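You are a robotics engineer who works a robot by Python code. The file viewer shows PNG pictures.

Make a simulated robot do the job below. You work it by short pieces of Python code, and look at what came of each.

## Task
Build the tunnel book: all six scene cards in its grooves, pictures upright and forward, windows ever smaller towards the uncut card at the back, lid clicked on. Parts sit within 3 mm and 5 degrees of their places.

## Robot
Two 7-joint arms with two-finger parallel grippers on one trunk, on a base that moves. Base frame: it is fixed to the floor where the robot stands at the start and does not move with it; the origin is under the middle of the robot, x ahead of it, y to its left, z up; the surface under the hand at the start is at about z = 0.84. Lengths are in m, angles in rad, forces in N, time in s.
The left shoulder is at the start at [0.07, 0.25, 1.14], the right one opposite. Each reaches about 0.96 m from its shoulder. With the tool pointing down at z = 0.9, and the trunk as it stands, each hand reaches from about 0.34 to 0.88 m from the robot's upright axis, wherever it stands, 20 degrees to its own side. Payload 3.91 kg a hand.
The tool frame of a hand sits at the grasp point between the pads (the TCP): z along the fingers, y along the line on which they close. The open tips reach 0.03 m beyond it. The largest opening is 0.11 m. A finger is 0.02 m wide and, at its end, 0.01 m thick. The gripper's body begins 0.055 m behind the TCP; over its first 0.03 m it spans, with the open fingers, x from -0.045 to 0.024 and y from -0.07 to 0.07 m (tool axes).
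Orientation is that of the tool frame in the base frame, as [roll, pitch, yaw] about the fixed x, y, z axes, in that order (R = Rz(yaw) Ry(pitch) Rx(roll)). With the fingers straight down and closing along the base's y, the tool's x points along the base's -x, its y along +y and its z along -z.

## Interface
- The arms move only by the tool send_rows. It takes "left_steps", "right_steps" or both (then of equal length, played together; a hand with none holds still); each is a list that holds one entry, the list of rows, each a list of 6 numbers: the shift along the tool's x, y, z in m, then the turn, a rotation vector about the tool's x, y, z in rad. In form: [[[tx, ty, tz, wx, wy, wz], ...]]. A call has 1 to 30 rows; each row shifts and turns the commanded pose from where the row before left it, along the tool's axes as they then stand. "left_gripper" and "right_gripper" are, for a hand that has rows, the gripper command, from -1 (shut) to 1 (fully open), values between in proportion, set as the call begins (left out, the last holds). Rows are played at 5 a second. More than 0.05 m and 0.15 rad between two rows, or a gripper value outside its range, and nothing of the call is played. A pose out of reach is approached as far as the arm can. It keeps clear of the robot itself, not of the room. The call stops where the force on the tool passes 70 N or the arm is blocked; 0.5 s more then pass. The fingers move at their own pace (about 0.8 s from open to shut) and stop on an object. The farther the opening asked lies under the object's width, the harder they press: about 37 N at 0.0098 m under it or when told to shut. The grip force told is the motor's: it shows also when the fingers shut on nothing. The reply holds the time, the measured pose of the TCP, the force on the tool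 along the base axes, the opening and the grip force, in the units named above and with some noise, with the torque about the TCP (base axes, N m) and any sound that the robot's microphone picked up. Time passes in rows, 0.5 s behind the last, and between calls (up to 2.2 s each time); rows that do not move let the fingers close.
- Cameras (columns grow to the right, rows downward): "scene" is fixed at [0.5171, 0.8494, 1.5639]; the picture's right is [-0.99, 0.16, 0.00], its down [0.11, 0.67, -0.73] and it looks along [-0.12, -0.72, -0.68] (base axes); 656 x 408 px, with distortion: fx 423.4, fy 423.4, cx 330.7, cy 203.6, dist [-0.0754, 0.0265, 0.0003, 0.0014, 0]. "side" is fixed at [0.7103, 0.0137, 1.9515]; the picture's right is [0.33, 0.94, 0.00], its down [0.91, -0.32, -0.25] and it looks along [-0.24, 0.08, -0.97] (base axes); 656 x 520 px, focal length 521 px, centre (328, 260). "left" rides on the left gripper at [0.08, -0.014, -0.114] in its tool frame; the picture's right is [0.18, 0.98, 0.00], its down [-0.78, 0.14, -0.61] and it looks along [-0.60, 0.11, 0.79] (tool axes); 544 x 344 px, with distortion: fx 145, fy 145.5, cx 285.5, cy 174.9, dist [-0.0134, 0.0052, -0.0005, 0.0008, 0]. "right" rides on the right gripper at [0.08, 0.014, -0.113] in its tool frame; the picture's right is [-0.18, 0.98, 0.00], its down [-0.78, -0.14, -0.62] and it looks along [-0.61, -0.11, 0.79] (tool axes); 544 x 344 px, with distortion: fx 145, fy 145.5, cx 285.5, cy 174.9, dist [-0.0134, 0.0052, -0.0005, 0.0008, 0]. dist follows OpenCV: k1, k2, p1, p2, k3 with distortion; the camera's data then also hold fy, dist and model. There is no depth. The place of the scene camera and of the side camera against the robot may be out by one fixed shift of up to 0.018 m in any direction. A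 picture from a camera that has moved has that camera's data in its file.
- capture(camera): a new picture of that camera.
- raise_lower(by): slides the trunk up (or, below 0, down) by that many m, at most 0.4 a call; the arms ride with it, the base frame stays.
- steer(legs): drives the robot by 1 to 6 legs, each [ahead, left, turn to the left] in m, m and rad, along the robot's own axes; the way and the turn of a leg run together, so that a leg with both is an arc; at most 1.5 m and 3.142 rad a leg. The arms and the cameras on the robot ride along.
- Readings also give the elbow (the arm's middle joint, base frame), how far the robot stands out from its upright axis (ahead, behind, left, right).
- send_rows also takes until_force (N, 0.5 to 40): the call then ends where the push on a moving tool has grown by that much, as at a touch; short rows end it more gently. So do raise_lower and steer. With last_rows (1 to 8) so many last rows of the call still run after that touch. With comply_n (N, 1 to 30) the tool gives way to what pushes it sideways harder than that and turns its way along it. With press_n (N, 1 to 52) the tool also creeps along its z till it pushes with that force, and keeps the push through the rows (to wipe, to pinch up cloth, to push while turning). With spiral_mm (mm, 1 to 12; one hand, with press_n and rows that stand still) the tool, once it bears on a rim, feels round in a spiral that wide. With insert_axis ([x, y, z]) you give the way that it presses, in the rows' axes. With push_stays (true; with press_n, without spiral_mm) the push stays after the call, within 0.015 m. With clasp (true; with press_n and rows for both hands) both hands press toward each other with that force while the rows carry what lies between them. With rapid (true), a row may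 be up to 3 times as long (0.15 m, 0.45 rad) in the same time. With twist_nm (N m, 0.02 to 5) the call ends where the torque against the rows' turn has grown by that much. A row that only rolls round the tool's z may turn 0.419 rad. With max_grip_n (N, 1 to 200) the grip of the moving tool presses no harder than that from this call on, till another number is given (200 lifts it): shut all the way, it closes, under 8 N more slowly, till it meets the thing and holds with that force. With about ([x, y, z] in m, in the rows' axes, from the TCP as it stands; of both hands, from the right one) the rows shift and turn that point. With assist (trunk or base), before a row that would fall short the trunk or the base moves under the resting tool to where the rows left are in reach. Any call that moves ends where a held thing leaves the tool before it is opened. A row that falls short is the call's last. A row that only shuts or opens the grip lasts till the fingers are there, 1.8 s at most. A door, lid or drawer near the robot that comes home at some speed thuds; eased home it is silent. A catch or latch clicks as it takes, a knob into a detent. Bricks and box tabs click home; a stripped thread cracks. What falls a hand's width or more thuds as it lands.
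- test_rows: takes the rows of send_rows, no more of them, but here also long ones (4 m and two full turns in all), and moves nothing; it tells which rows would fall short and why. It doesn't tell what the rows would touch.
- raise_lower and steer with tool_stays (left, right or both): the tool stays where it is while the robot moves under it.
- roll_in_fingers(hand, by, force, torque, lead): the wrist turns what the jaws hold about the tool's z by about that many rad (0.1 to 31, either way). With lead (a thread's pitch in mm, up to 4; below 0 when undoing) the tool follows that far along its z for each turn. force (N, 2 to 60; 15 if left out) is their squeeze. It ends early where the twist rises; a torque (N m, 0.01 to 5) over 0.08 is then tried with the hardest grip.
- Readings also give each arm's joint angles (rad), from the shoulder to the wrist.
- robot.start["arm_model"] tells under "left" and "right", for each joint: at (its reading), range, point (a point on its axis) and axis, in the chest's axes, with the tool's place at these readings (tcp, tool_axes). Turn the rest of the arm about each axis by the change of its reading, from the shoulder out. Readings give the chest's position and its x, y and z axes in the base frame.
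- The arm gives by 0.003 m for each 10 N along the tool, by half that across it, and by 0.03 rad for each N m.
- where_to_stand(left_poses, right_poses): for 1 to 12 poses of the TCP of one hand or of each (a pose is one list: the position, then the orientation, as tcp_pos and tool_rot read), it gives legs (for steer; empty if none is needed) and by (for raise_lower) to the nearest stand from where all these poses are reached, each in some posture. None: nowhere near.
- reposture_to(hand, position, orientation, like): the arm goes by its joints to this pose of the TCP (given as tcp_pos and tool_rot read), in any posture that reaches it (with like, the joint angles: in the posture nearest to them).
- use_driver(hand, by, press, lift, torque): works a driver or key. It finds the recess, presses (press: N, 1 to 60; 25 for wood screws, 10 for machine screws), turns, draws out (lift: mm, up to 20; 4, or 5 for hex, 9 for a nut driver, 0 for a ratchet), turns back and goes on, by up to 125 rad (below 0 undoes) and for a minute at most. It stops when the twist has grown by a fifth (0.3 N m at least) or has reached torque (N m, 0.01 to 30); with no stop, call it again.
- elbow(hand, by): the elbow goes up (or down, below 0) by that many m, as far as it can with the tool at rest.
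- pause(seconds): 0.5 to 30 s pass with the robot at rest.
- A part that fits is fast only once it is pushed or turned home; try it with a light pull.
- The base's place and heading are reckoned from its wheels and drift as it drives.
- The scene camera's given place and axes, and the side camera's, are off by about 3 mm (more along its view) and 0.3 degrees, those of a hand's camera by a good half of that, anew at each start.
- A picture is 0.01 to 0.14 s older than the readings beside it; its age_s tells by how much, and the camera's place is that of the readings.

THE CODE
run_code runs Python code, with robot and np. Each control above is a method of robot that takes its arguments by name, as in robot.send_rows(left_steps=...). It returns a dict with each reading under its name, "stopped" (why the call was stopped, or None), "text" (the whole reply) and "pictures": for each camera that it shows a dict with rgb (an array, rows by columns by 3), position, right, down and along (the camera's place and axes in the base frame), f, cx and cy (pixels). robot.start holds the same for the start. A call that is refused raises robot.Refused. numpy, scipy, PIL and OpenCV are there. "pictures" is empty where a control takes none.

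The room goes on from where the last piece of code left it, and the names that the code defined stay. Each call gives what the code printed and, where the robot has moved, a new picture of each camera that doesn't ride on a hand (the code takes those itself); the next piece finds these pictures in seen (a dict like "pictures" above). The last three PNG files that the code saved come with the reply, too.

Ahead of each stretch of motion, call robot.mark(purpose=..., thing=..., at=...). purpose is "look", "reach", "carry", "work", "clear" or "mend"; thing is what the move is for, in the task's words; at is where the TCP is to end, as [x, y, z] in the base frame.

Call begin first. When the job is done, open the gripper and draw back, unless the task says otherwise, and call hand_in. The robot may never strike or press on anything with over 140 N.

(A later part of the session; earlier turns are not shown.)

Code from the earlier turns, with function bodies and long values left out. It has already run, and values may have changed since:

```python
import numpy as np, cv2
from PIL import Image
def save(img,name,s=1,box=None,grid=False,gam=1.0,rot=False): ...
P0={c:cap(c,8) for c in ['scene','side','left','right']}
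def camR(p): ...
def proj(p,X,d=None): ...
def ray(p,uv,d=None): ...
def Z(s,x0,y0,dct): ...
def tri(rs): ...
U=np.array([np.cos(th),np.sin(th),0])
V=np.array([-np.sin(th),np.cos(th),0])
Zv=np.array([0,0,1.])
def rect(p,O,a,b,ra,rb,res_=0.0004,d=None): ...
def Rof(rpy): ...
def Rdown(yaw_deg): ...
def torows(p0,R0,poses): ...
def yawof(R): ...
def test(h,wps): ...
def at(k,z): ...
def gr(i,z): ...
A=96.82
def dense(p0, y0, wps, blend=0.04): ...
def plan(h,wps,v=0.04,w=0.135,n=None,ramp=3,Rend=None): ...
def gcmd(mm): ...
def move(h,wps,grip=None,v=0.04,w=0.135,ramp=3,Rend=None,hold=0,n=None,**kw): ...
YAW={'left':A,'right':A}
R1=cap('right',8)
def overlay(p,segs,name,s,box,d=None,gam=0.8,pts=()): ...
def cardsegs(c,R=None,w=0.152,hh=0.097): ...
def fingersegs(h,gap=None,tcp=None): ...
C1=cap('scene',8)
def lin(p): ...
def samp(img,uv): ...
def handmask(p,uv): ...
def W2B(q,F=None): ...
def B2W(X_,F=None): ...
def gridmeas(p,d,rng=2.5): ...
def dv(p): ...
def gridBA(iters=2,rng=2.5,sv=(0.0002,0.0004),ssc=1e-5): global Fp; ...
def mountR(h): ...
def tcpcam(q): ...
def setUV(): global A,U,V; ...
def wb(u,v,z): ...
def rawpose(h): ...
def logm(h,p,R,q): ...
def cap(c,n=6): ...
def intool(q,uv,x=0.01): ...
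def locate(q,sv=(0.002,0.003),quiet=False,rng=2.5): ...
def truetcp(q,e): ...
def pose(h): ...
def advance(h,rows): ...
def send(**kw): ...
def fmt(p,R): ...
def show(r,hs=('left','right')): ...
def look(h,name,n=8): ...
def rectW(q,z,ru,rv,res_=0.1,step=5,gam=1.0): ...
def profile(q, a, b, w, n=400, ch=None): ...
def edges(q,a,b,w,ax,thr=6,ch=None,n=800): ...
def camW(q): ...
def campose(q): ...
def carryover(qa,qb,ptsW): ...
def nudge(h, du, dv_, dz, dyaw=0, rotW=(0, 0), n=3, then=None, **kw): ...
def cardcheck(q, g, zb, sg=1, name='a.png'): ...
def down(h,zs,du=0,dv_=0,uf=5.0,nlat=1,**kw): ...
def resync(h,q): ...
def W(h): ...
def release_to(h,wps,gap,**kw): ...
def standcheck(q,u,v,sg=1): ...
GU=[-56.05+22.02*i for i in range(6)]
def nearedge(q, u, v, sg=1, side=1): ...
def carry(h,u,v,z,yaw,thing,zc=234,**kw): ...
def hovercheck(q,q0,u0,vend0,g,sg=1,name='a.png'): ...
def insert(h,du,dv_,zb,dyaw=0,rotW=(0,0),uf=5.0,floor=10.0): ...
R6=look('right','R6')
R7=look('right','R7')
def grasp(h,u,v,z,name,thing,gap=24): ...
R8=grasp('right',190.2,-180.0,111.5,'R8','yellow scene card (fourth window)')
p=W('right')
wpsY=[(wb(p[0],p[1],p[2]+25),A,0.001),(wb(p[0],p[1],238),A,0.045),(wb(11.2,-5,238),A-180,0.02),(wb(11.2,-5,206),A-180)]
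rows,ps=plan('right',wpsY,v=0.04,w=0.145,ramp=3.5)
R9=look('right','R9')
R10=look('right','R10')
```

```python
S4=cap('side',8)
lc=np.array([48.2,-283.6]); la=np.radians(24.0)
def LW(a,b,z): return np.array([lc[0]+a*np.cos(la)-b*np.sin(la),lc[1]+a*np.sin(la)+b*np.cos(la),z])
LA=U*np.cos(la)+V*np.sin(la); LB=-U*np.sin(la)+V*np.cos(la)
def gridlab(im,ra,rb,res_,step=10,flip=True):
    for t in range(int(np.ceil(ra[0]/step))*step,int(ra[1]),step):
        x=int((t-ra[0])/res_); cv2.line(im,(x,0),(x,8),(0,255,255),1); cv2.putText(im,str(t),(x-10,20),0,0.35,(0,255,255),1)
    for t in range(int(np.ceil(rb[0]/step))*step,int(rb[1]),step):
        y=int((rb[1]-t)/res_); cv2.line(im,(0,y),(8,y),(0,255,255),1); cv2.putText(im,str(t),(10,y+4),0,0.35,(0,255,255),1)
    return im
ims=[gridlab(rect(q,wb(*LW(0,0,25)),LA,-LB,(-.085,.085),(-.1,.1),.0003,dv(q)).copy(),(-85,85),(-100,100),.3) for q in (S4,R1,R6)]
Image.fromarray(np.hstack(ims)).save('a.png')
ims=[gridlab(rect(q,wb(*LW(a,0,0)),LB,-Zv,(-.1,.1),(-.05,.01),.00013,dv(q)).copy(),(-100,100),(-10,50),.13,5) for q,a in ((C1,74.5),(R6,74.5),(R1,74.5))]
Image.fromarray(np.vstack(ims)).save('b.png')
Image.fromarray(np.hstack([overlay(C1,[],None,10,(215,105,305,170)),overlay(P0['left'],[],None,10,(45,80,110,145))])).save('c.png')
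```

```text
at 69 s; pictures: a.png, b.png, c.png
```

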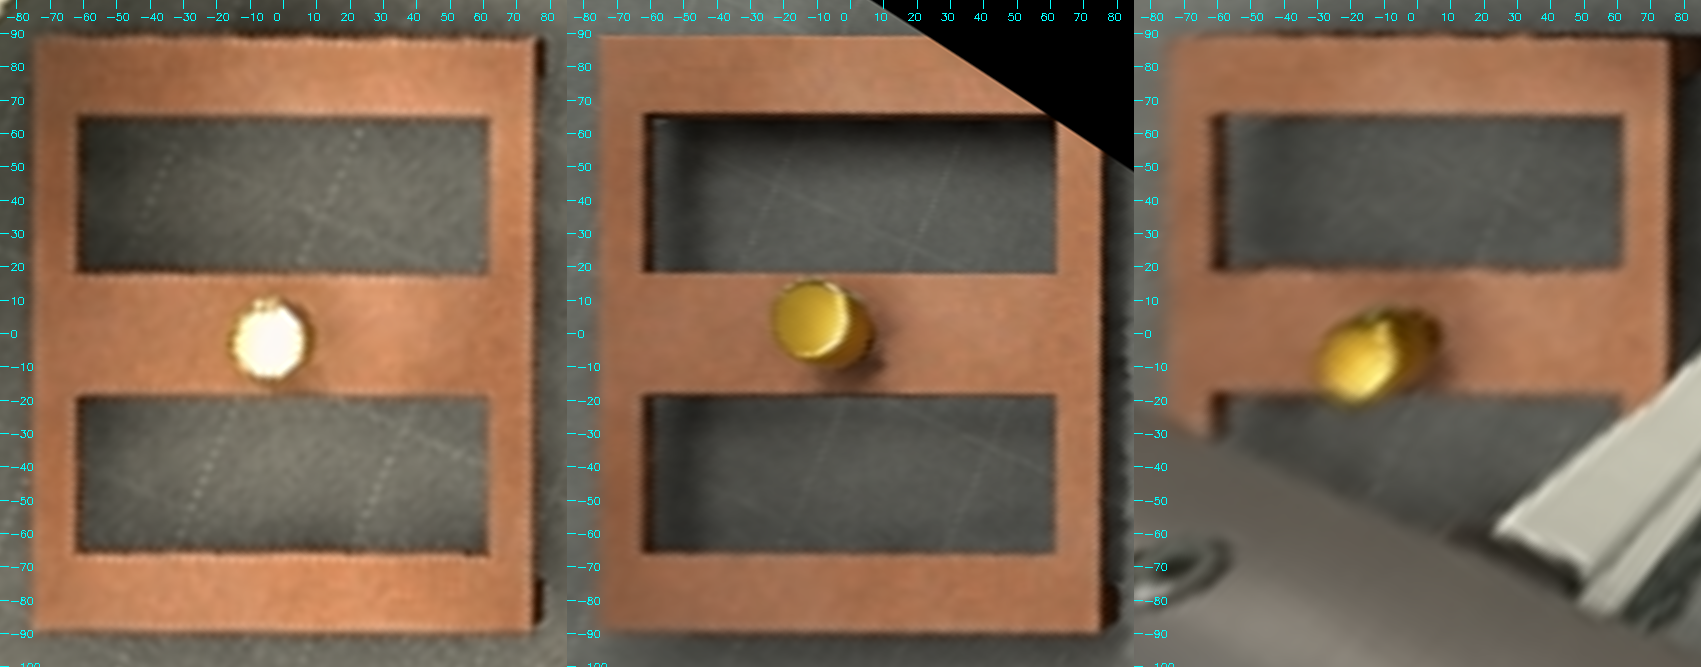

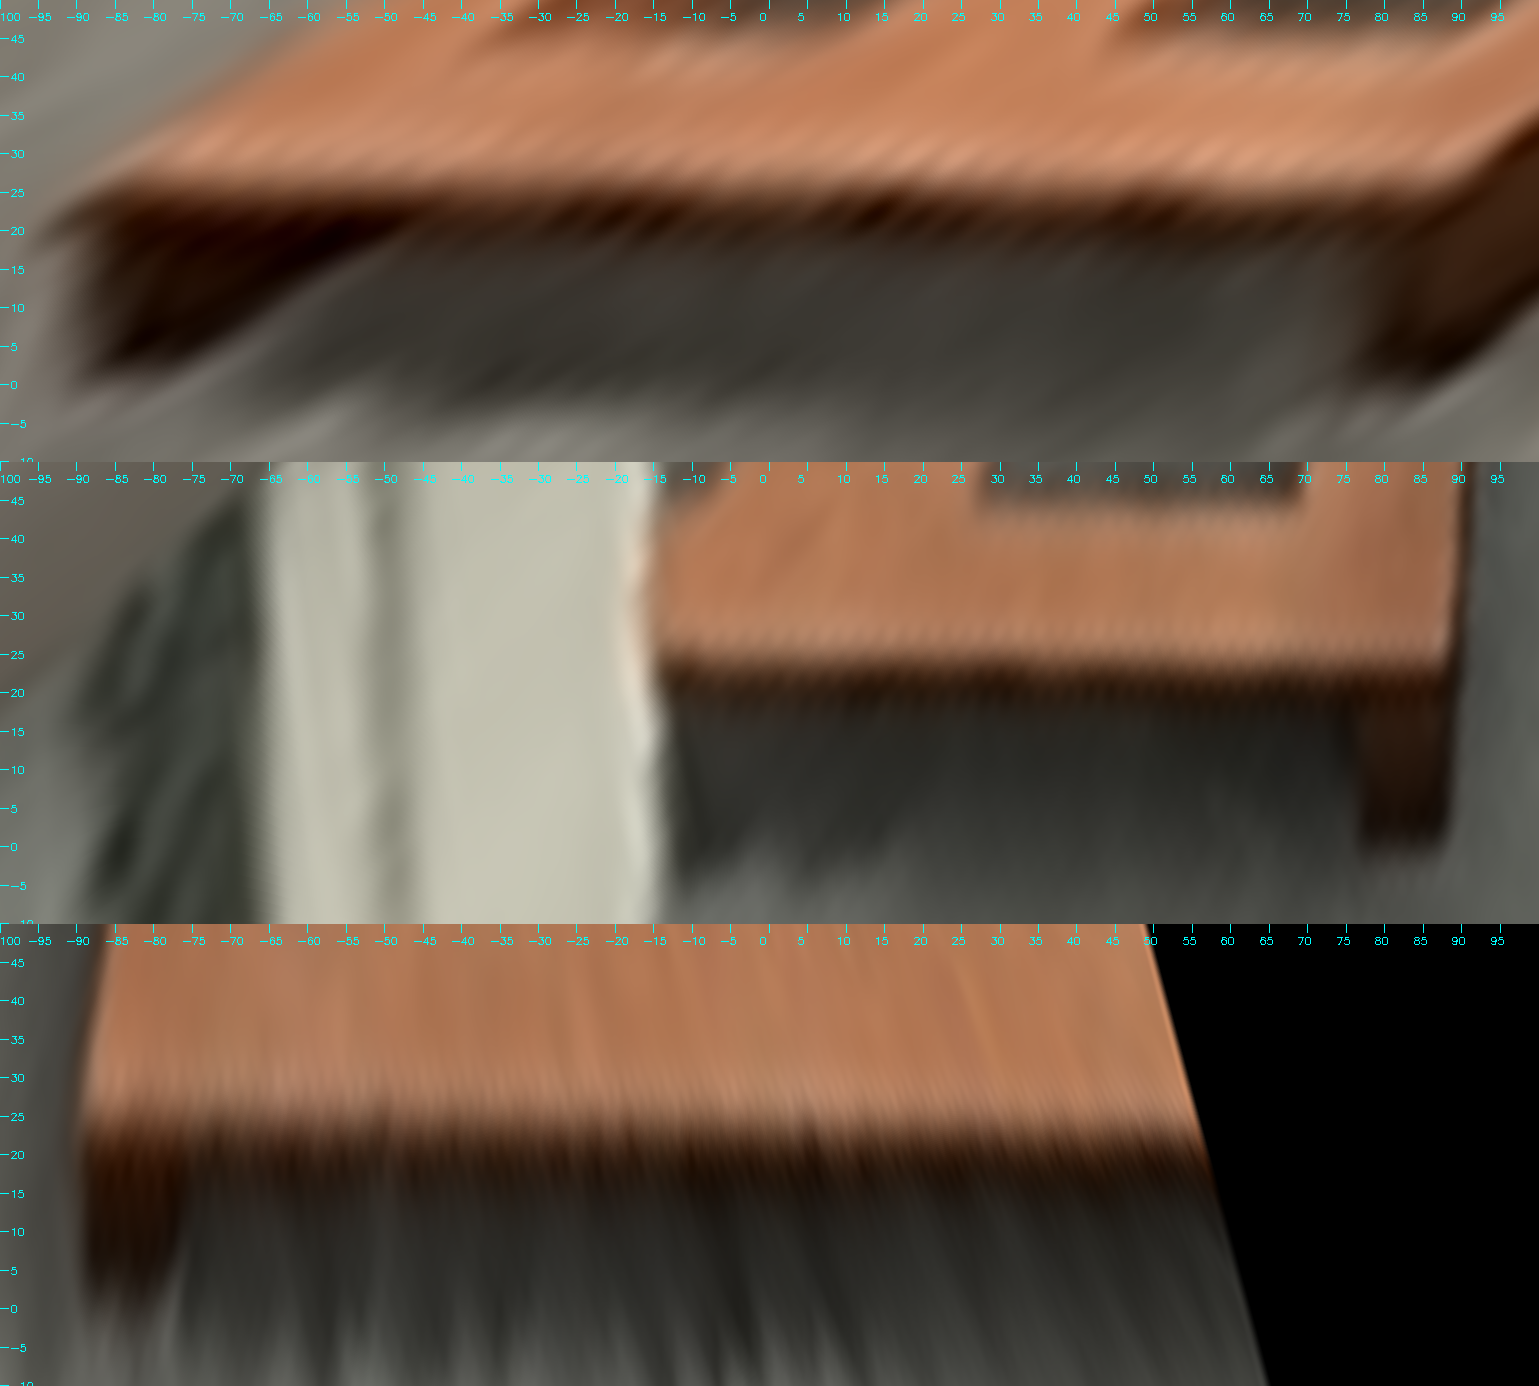

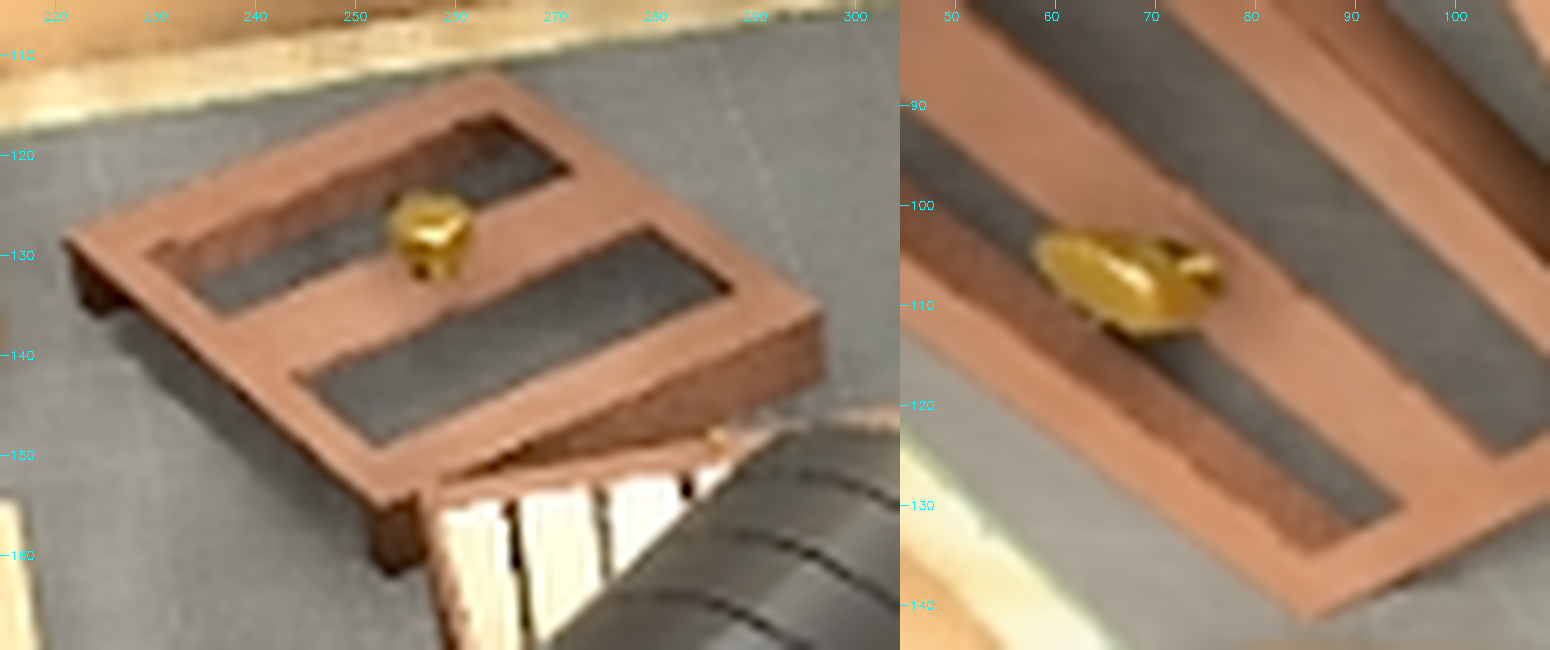

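```python
resync('right',R10)
robot.mark(purpose='clear',thing='yellow scene card',at=wb(*W('right')).tolist())
p=release_to('right',None,11)
robot.mark(purpose='reach',thing='knob of the lid',at=wb(lc[0],lc[1],112).tolist())
r=move('right',[(wb(p[0],p[1],152),A-180,0.001),(wb(p[0],p[1],190),A-180,0.03),(wb(lc[0],lc[1],175),A-66,0.04),(wb(lc[0],lc[1],112),A-66)],w=0.145)
R11=look('right','R11'); L14=look('left','L14')
standcheck(L14,-80,210)
save(R11['f32'],'a.png',3,None,True,0.8)
S3=cap('side',8); save(S3['f32'],'b.png',9,(245,215,385,345),True,0.8)
```

```text
gap 0.0113 F [-1.2, -0.4, -0.2]
t 74.4 stopped None {}
  right cmd [  48.2 -283.6  112. ] yaw -66.00 tilt [ 0. -0.] | read [  47.3 -284.8  111.7] yaw -65.90 tilt [-1.6 -3. ] F [-0.9, 0.0, 0.0] T [-0.01, 0.0, -0.01] gap 0.0113 grip 0.2 j6,7 [1.508, 0.52]
locate right 66 mad 0.15 dW [-1.41  1.79  0.01] rotW [-2.4  3.1  1.8] sd [0.22 0.21 0.12 0.85 0.68 0.52]
  right located [  46.1 -285.   112.2] yaw -65.80 tilt [-4.6 -5.6] | given [  47.8 -286.4  111.9] yaw -65.91 tilt [-3.7 -1.9]
locate left 104 mad 0.11 dW [ 0.32 -0.11  0.4 ] rotW [ 0.4  0.1 -1. ] sd [0.22 0.25 0.17 0.78 0.67 0.54]
  left located [-78.2 210.1 154.5] yaw 0.01 tilt [0.2 3.5] | given [-78.5 210.2 154.1] yaw 0.07 tilt [0.1 3.1]
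cam [-93.2201 289.3918 268.3064]
top [[(-85.32, 47), (-82.62, -85)], [(-86.34, -47), (-85.01, 84), (-82.86, -54)], [(-84.85, 51), (-82.8, -45)], []]
end [(285.33, 55), (286.83, -108)]
at 74 s; pictures: scene, side, a.png, b.png
```

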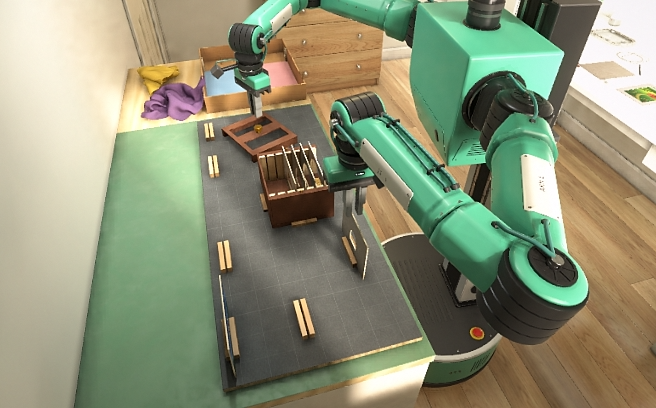

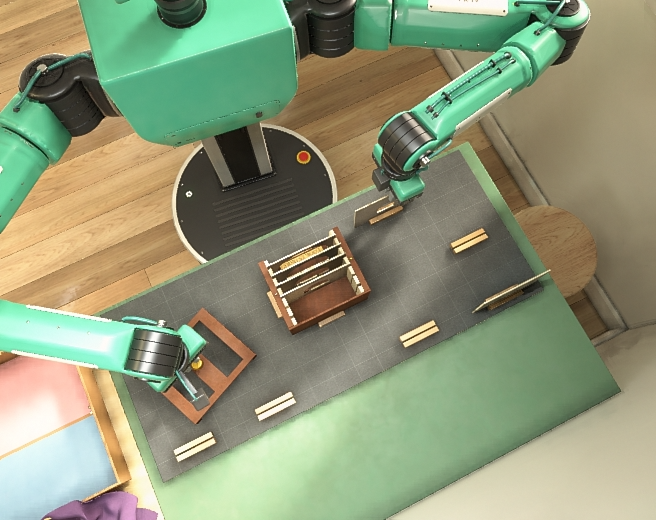

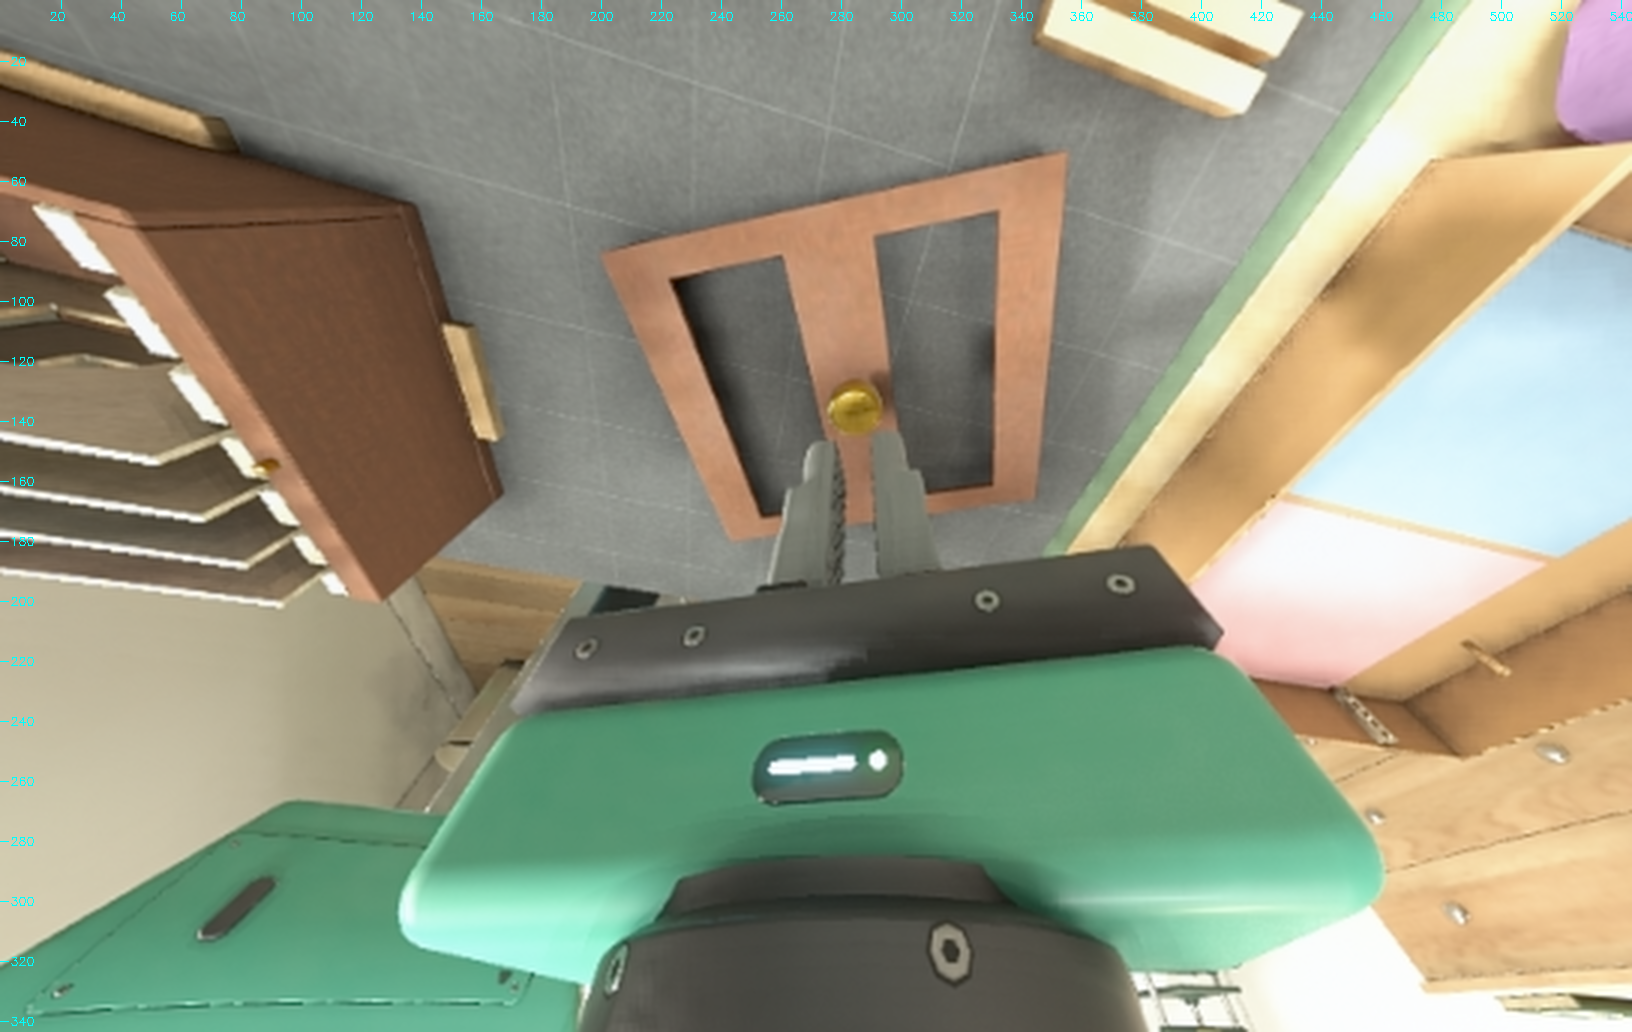

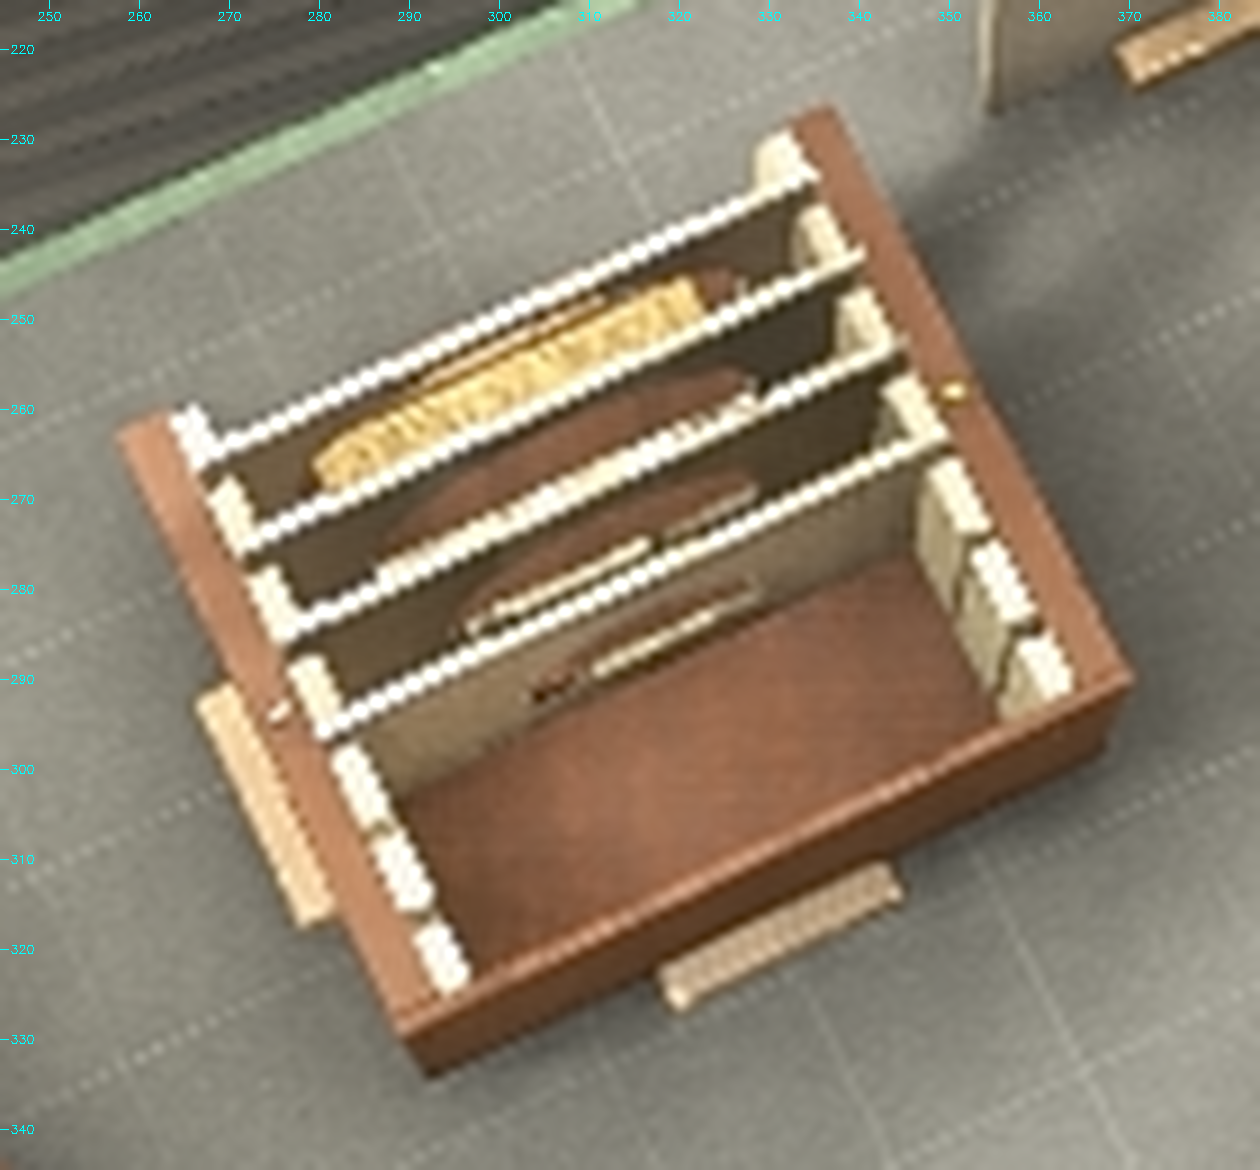

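```python
resync('left',L14)
L15=grasp('left',-80,210.3,110.5,'L15','scene card with the smallest window')
nearedge(L15,-80,210,1,1)
overlay(L15,[],'a.png',7,(230,40,350,200));
```

```text
t 75.9 stopped None {}
  left cmd [-80.  210.3 110.5] yaw -0.00 tilt [0. 0.] | read [-77.3 209.7 110.5] yaw 0.05 tilt [-1.6  2. ] F [0.1, 0.2, -0.5] T [-0.02, 0.0, 0.0] gap 0.0244 grip 0.0 j6,7 [-1.611, -0.211]
t 76.6 stopped None {'left_mean force': [0.04, -0.16, 0.09], 'right_mean force': [0.14, 0.25, -0.29]}
  left cmd [-80.  210.3 110.5] yaw -0.00 tilt [0. 0.] | read [-78.9 209.9 109.2] yaw 0.05 tilt [0.6 2. ] F [0.5, -0.1, 0.2] T [0.01, 0.01, -0.02] gap 0.0013 grip 37.3 j6,7 [-1.611, -0.211]
locate left 99 mad 0.10 dW [ 0.77 -0.79 -0.46] rotW [1.2 0.2 1.8] sd [0.16 0.2  0.15 0.7  0.61 0.46]
  left located [-79.7 209.9 109.7] yaw 0.07 tilt [1.8 3.4] | given [-80.6 210.5 110.2] yaw -0.03 tilt [1.6 2.2]
cam [-94.6388 289.138  223.546 ]
near [(10, [(284.02, 65), (285.45, -81)]), (30, [(284.08, 136), (285.48, -127)]), (50, [(282.09, -27), (284.21, 148), (285.45, -150)]), (70, [(284.25, 139), (285.36, -123)]), (88, [(284.31, 69), (285.28, -41)])]
top [[(-83.88, 32)], [(-82.12, -35), (-78.0, -44)], [(-83.02, 27), (-78.05, -31)]]
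at 77 s; pictures: scene, side, a.png
```

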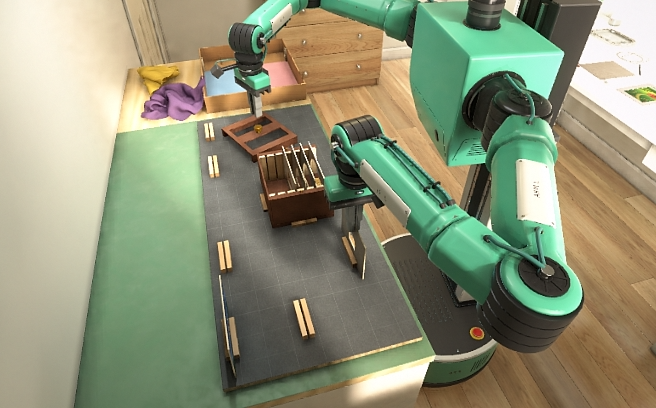

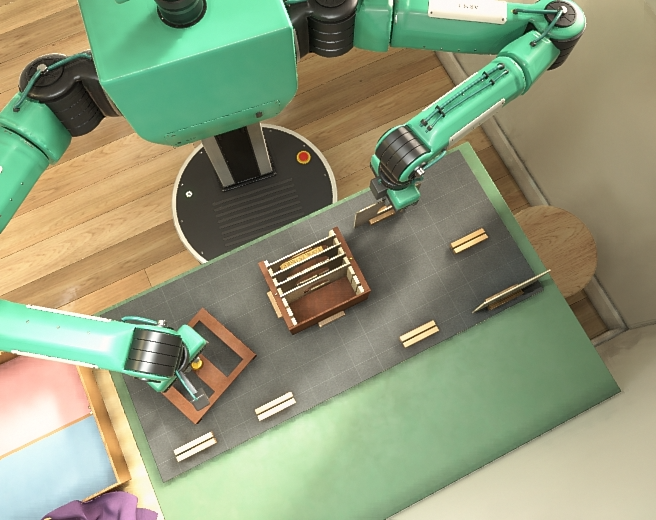

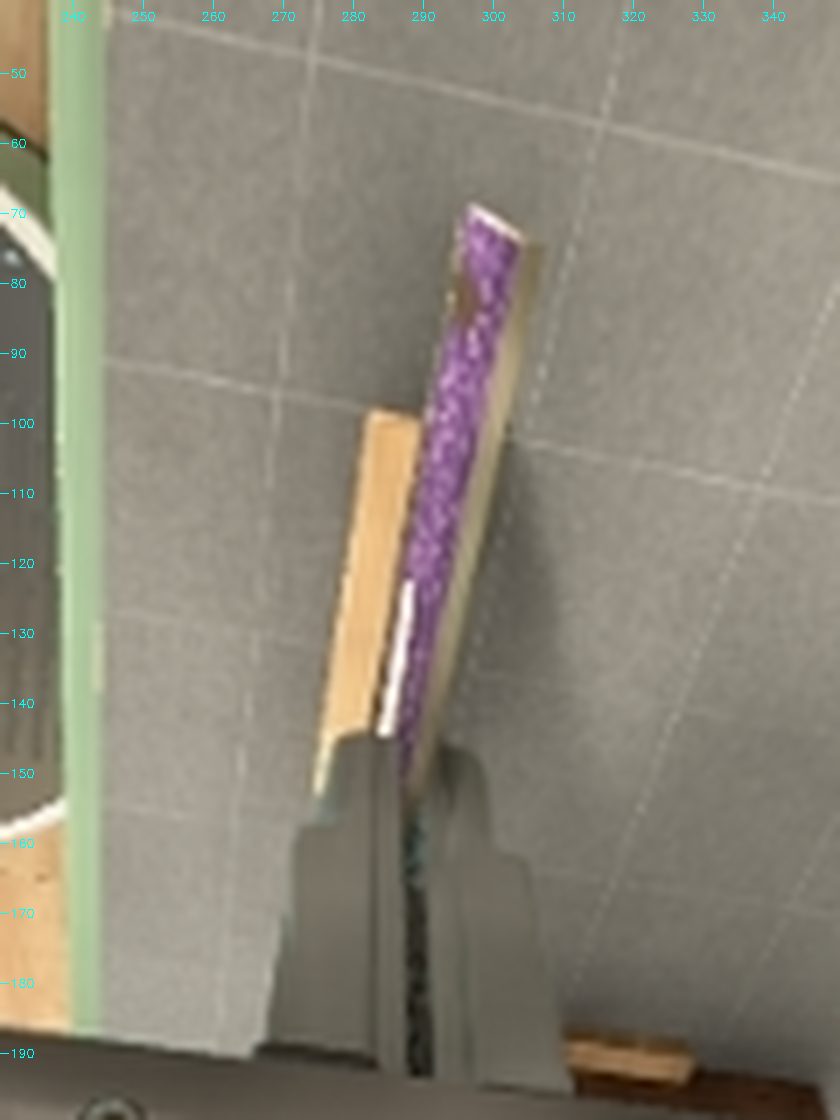

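```python
r=carry('left',GU[4]-0.2,0.9,205.5,A,'purple scene card into groove five')
L16=look('left','L16')
hovercheck(L16,L15,-79.5,285.25,GU[4])
save(L16['f32'],'b.png',6,(190,10,420,200),True,0.8)
```

```text
t 80.3 stopped None {}
  left cmd [ 31.8   0.9 205.5] yaw -0.00 tilt [-0.  0.] | read [ 32.6   3.6 204.6] yaw -0.01 tilt [-1.6 -1. ] F [0.4, 0.3, -0.6] T [0.02, 0.0, -0.03] gap 0.0013 grip 37.1 j6,7 [-1.695, -0.079]
locate left 67 mad 0.14 dW [ 1.05 -0.91 -0.69] rotW [ 0.9 -0.2 -0.5] sd [0.38 0.33 0.2  1.07 0.84 0.73]
  left located [ 31.5   2.1 205. ] yaw -0.04 tilt [-1.2  0.1] | given [ 30.5   2.9 205.7] yaw -0.01 tilt [-0.9 -0.8]
card bottom z 96.0
cam [ 16.4538  81.75   318.5225]
top 65 [(30.79, 32), (33.43, -77)]
top 50 [(29.37, -21), (30.69, 52), (33.41, -76)]
top 35 [(28.37, 27), (29.44, -28), (30.71, 115), (33.46, -106)]
sill 50 [(31.77, 20)]
sill 35 []
sill 10 [(31.47, 64), (33.56, -57)]
sill -10 [(31.79, 67), (34.08, -55)]
mouths [(-71.19, 76), (-60.38, -76), (-52.97, 118), (-37.15, -116), (-30.94, 122), (-12.52, -117), (-8.51, 132), (6.91, -81), (9.11, 62), (11.71, -67), (13.52, 92), (29.14, -72), (47.76, 46), (51.36, -85), (57.57, 70), (70.19, -109)]
wall [[(76.31, -104)], [(76.21, -106)], [(76.18, -108)], [(76.08, -126)], [(74.38, 85), (76.21, -144)]]
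carried over (near bottom, near top, far bottom):
 [[ 32.24  77.1   96.04]
 [ 31.95  77.43 194.53]
 [ 31.96 -74.7   96.54]]
at 80 s; pictures: scene, side, a.png, b.png
```

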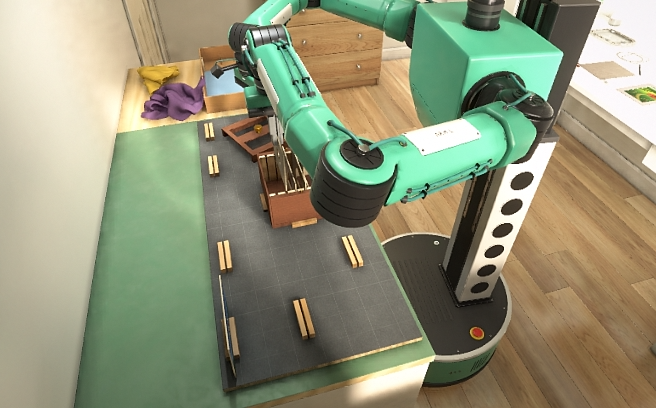

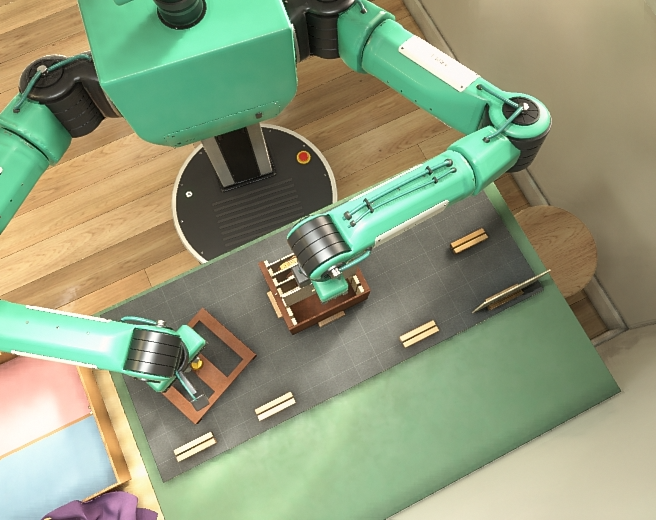

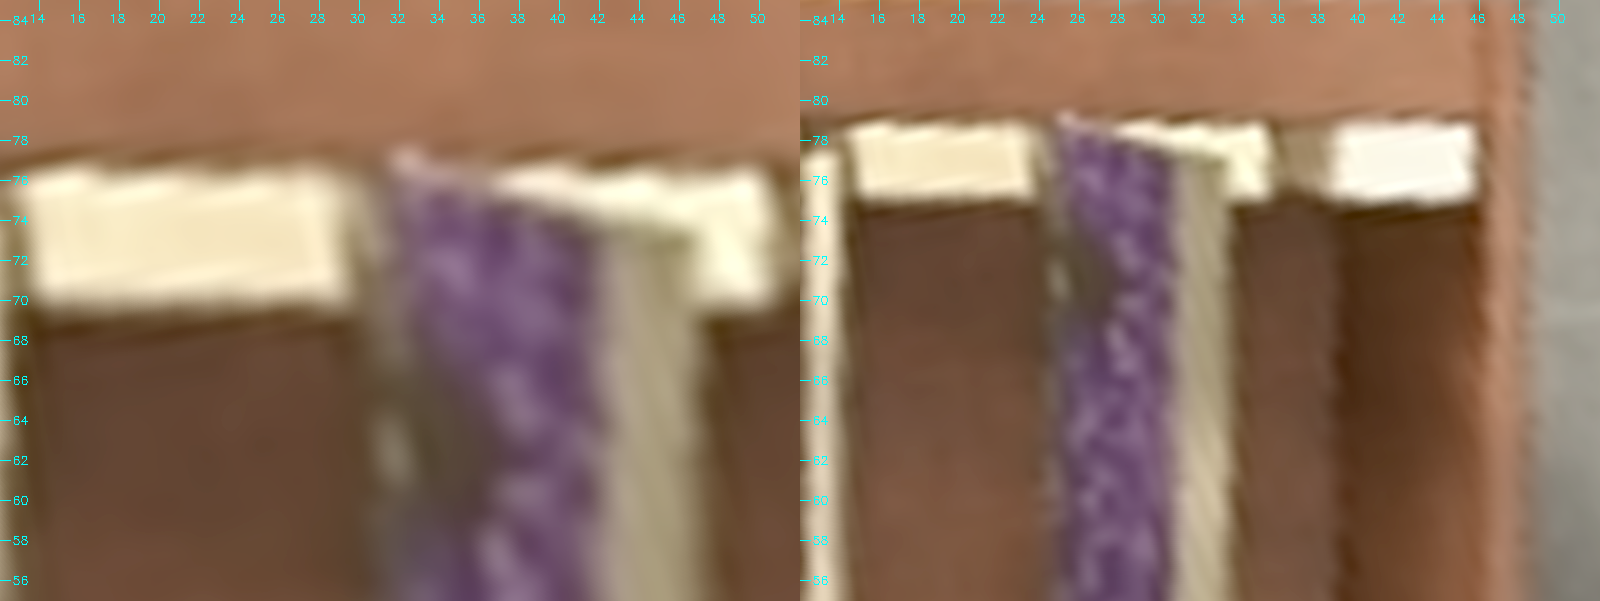

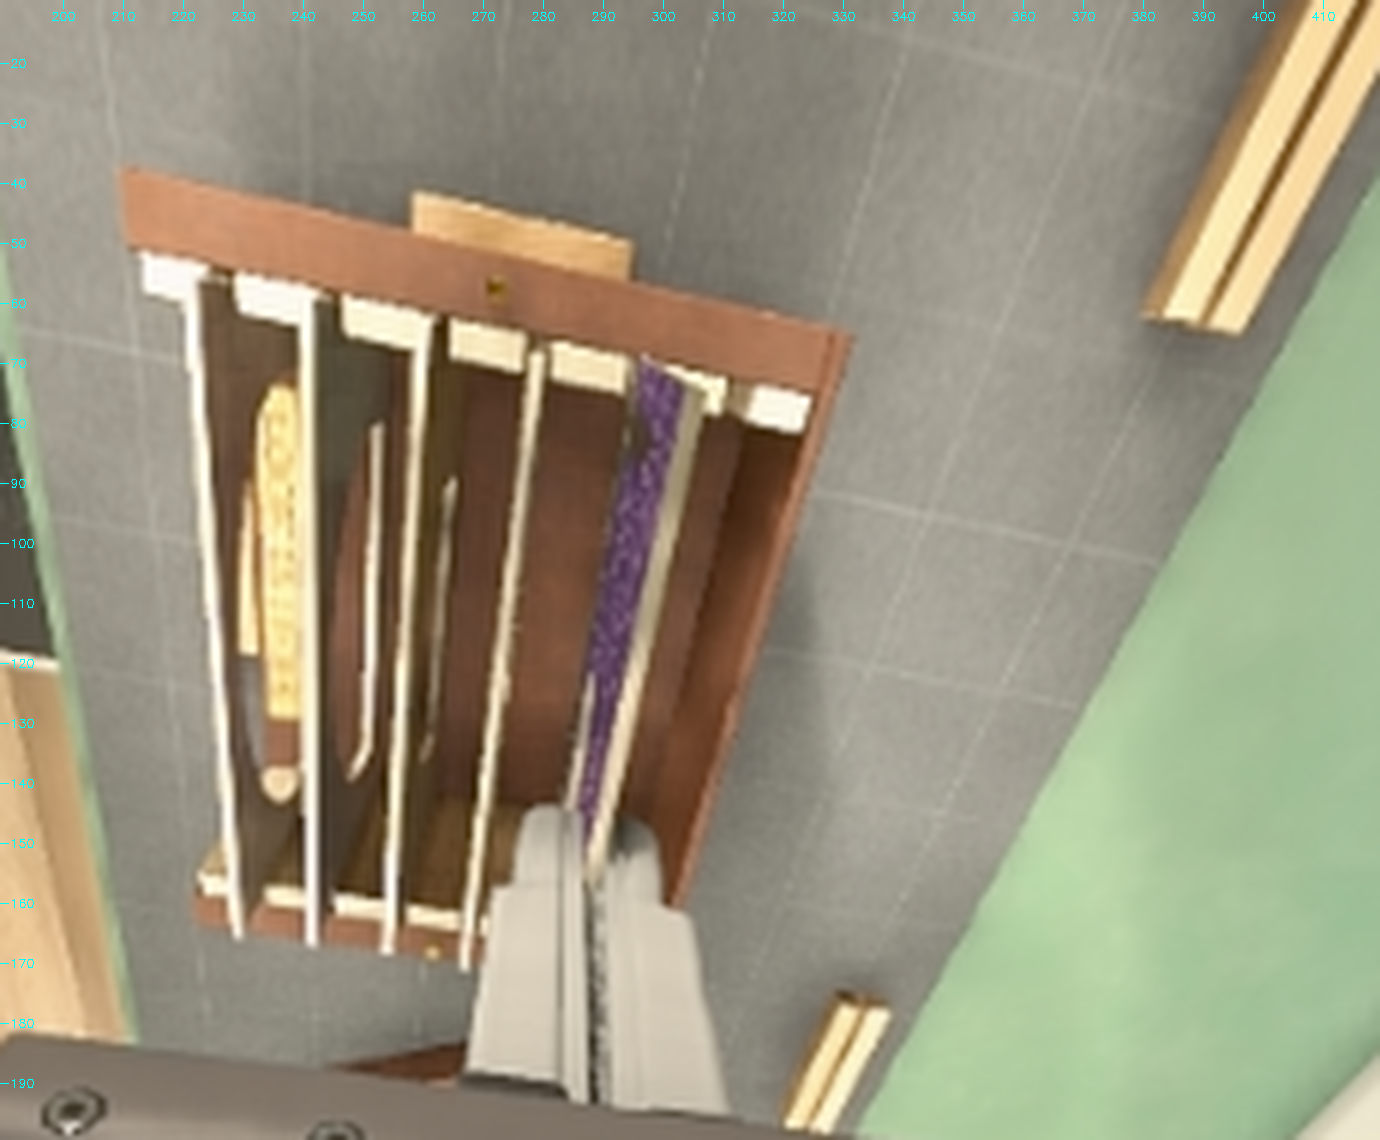

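```python
r=insert('left',0.0,-1.7,96.0,uf=7.0)
L17=look('left','L17')
hovercheck(L17,L15,-79.5,285.25,GU[4],name='c.png')
save(L17['f32'],'b.png',6,(170,10,400,200),True,0.8)
```

```text
rows 19 went down 85.2; floor expected at 86.0
t 86.7 stopped stopped in row 19 (left hand): the force on the tool changed by as much as was asked; the commanded pose now lies on the row's line, as far along as the tool got {}
  left cmd [ 31.8  -0.8 120.3] yaw -0.00 tilt [-0.  0.] | read [ 34.1   1.3 119.4] yaw -0.01 tilt [-1.6  1. ] F [-0.6, 0.1, 0.4] T [0.0, -0.05, -0.02] gap 0.0013 grip 36.8 j6,7 [-1.59, -0.068]
locate left 46 mad 0.14 dW [ 0.46 -1.51  0.86] rotW [ 0.1 -0.9 -1.1] sd [0.31 0.26 0.19 0.94 0.98 0.85]
  left located [ 32.2   0.1 119.6] yaw -0.08 tilt [-1.4  1.3] | given [ 31.7   1.7 118.7] yaw -0.01 tilt [-0.6  1.2]
card bottom z 10.7
cam [ 17.0985  79.6887 233.2665]
top 65 [(31.43, 84), (34.12, -93)]
top 50 [(31.38, 95), (34.15, -91)]
top 35 [(31.45, 93), (34.05, -57)]
sill 50 []
sill 35 []
sill 10 [(32.15, 51), (34.16, -45)]
sill -10 [(30.18, -24), (32.48, 52), (34.78, -44)]
mouths [(-71.19, 113), (-65.38, -126), (-52.37, 194), (-40.15, -173), (-30.54, 155), (-14.92, -135), (-8.11, 89), (7.11, -66), (8.31, 68), (11.31, -64), (13.92, 47), (33.74, 61), (51.16, -58), (70.19, -80), (75.19, 87)]
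wall [[(73.95, 115), (76.33, -211), (77.26, 42)], [(76.37, -245), (77.24, 52)], [(76.27, -211), (77.23, 45)], [(76.19, -109)], [(76.22, -113)]]
carried over (near bottom, near top, far bottom):
 [[ 32.93  75.29  10.78]
 [ 32.62  75.5  109.28]
 [ 32.54 -76.5   11.1 ]]
at 87 s; pictures: scene, side, c.png, b.png
```

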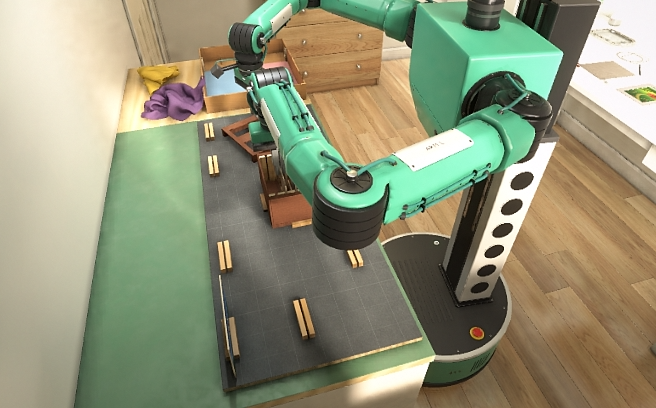

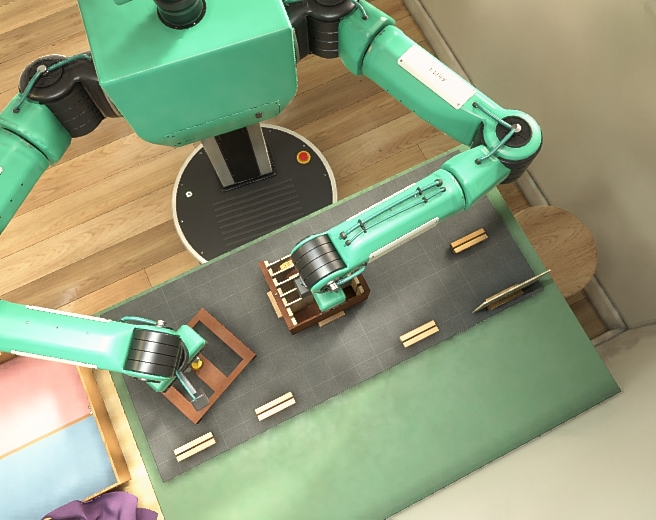

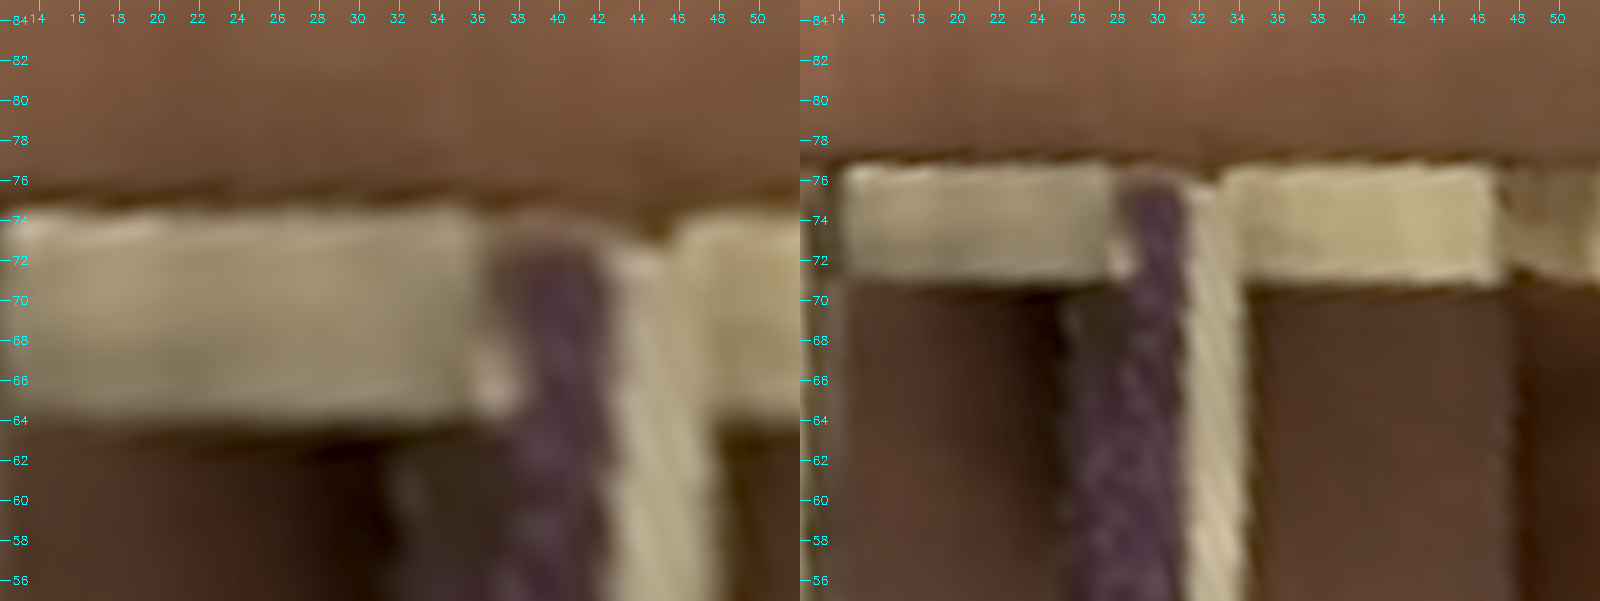

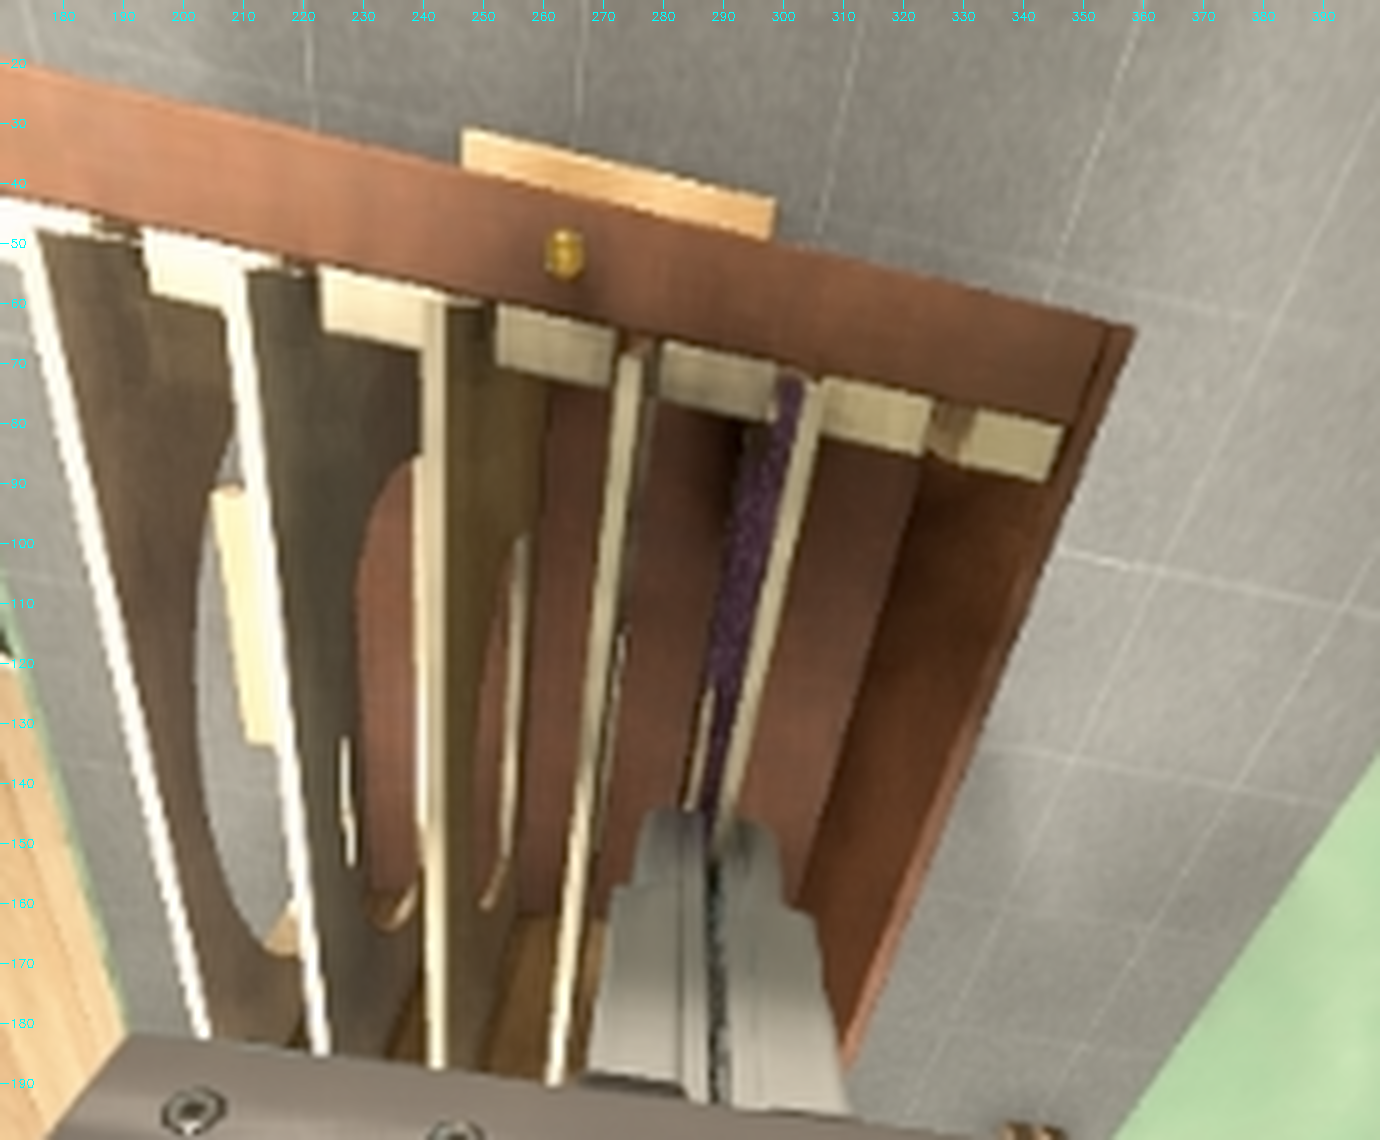

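```python
resync('left',L17)
robot.mark(purpose='clear',thing='purple scene card',at=wb(*W('left')).tolist())
p=release_to('left',None,11)
robot.mark(purpose='reach',thing='uncut blue scene card',at=wb(199.5,350,154).tolist())
r=move('left',[(wb(p[0],p[1],150),A,0.001),(wb(p[0],p[1],190),A,0.04),(wb(199.5,350,185),A,0.03),(wb(199.5,350,154),A)])
L18=look('left','L18')
standcheck(L18,200,350)
save(L18['f32'],'a.png',6,(190,10,420,200),True,0.8)
S3=cap('side',8); save(S3['f32'],'b.png',9,(245,215,385,345),True,0.8)
```

```text
gap 0.0115 F [0.1, -0.1, -0.1]
t 91.2 stopped None {}
  left cmd [199.5 350.  154. ] yaw 0.00 tilt [ 0. -0.] | read [199.3 349.3 155.2] yaw -0.01 tilt [0.6 1. ] F [0.8, 0.0, -0.5] T [0.0, 0.05, 0.03] gap 0.0115 grip 0.1 j6,7 [-1.686, -1.011]
locate left 94 mad 0.11 dW [-1.03  1.83 -0.09] rotW [-0.6 -0.6  0.9] sd [0.21 0.28 0.25 0.79 0.77 0.49]
  left located [199.  350.2 154.8] yaw -0.06 tilt [-1.1 -0.7] | given [199.9 348.4 154.8] yaw -0.11 tilt [-0.6 -0.1]
cam [183.9088 429.9624 268.3195]
top [[(194.93, 54), (197.41, -81)], [(193.3, -56), (194.83, 43), (197.44, -61)], [(193.06, -40), (194.9, 69), (197.43, -57)], []]
end [(426.82, -45)]
at 91 s; pictures: scene, side, a.png, b.png
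```

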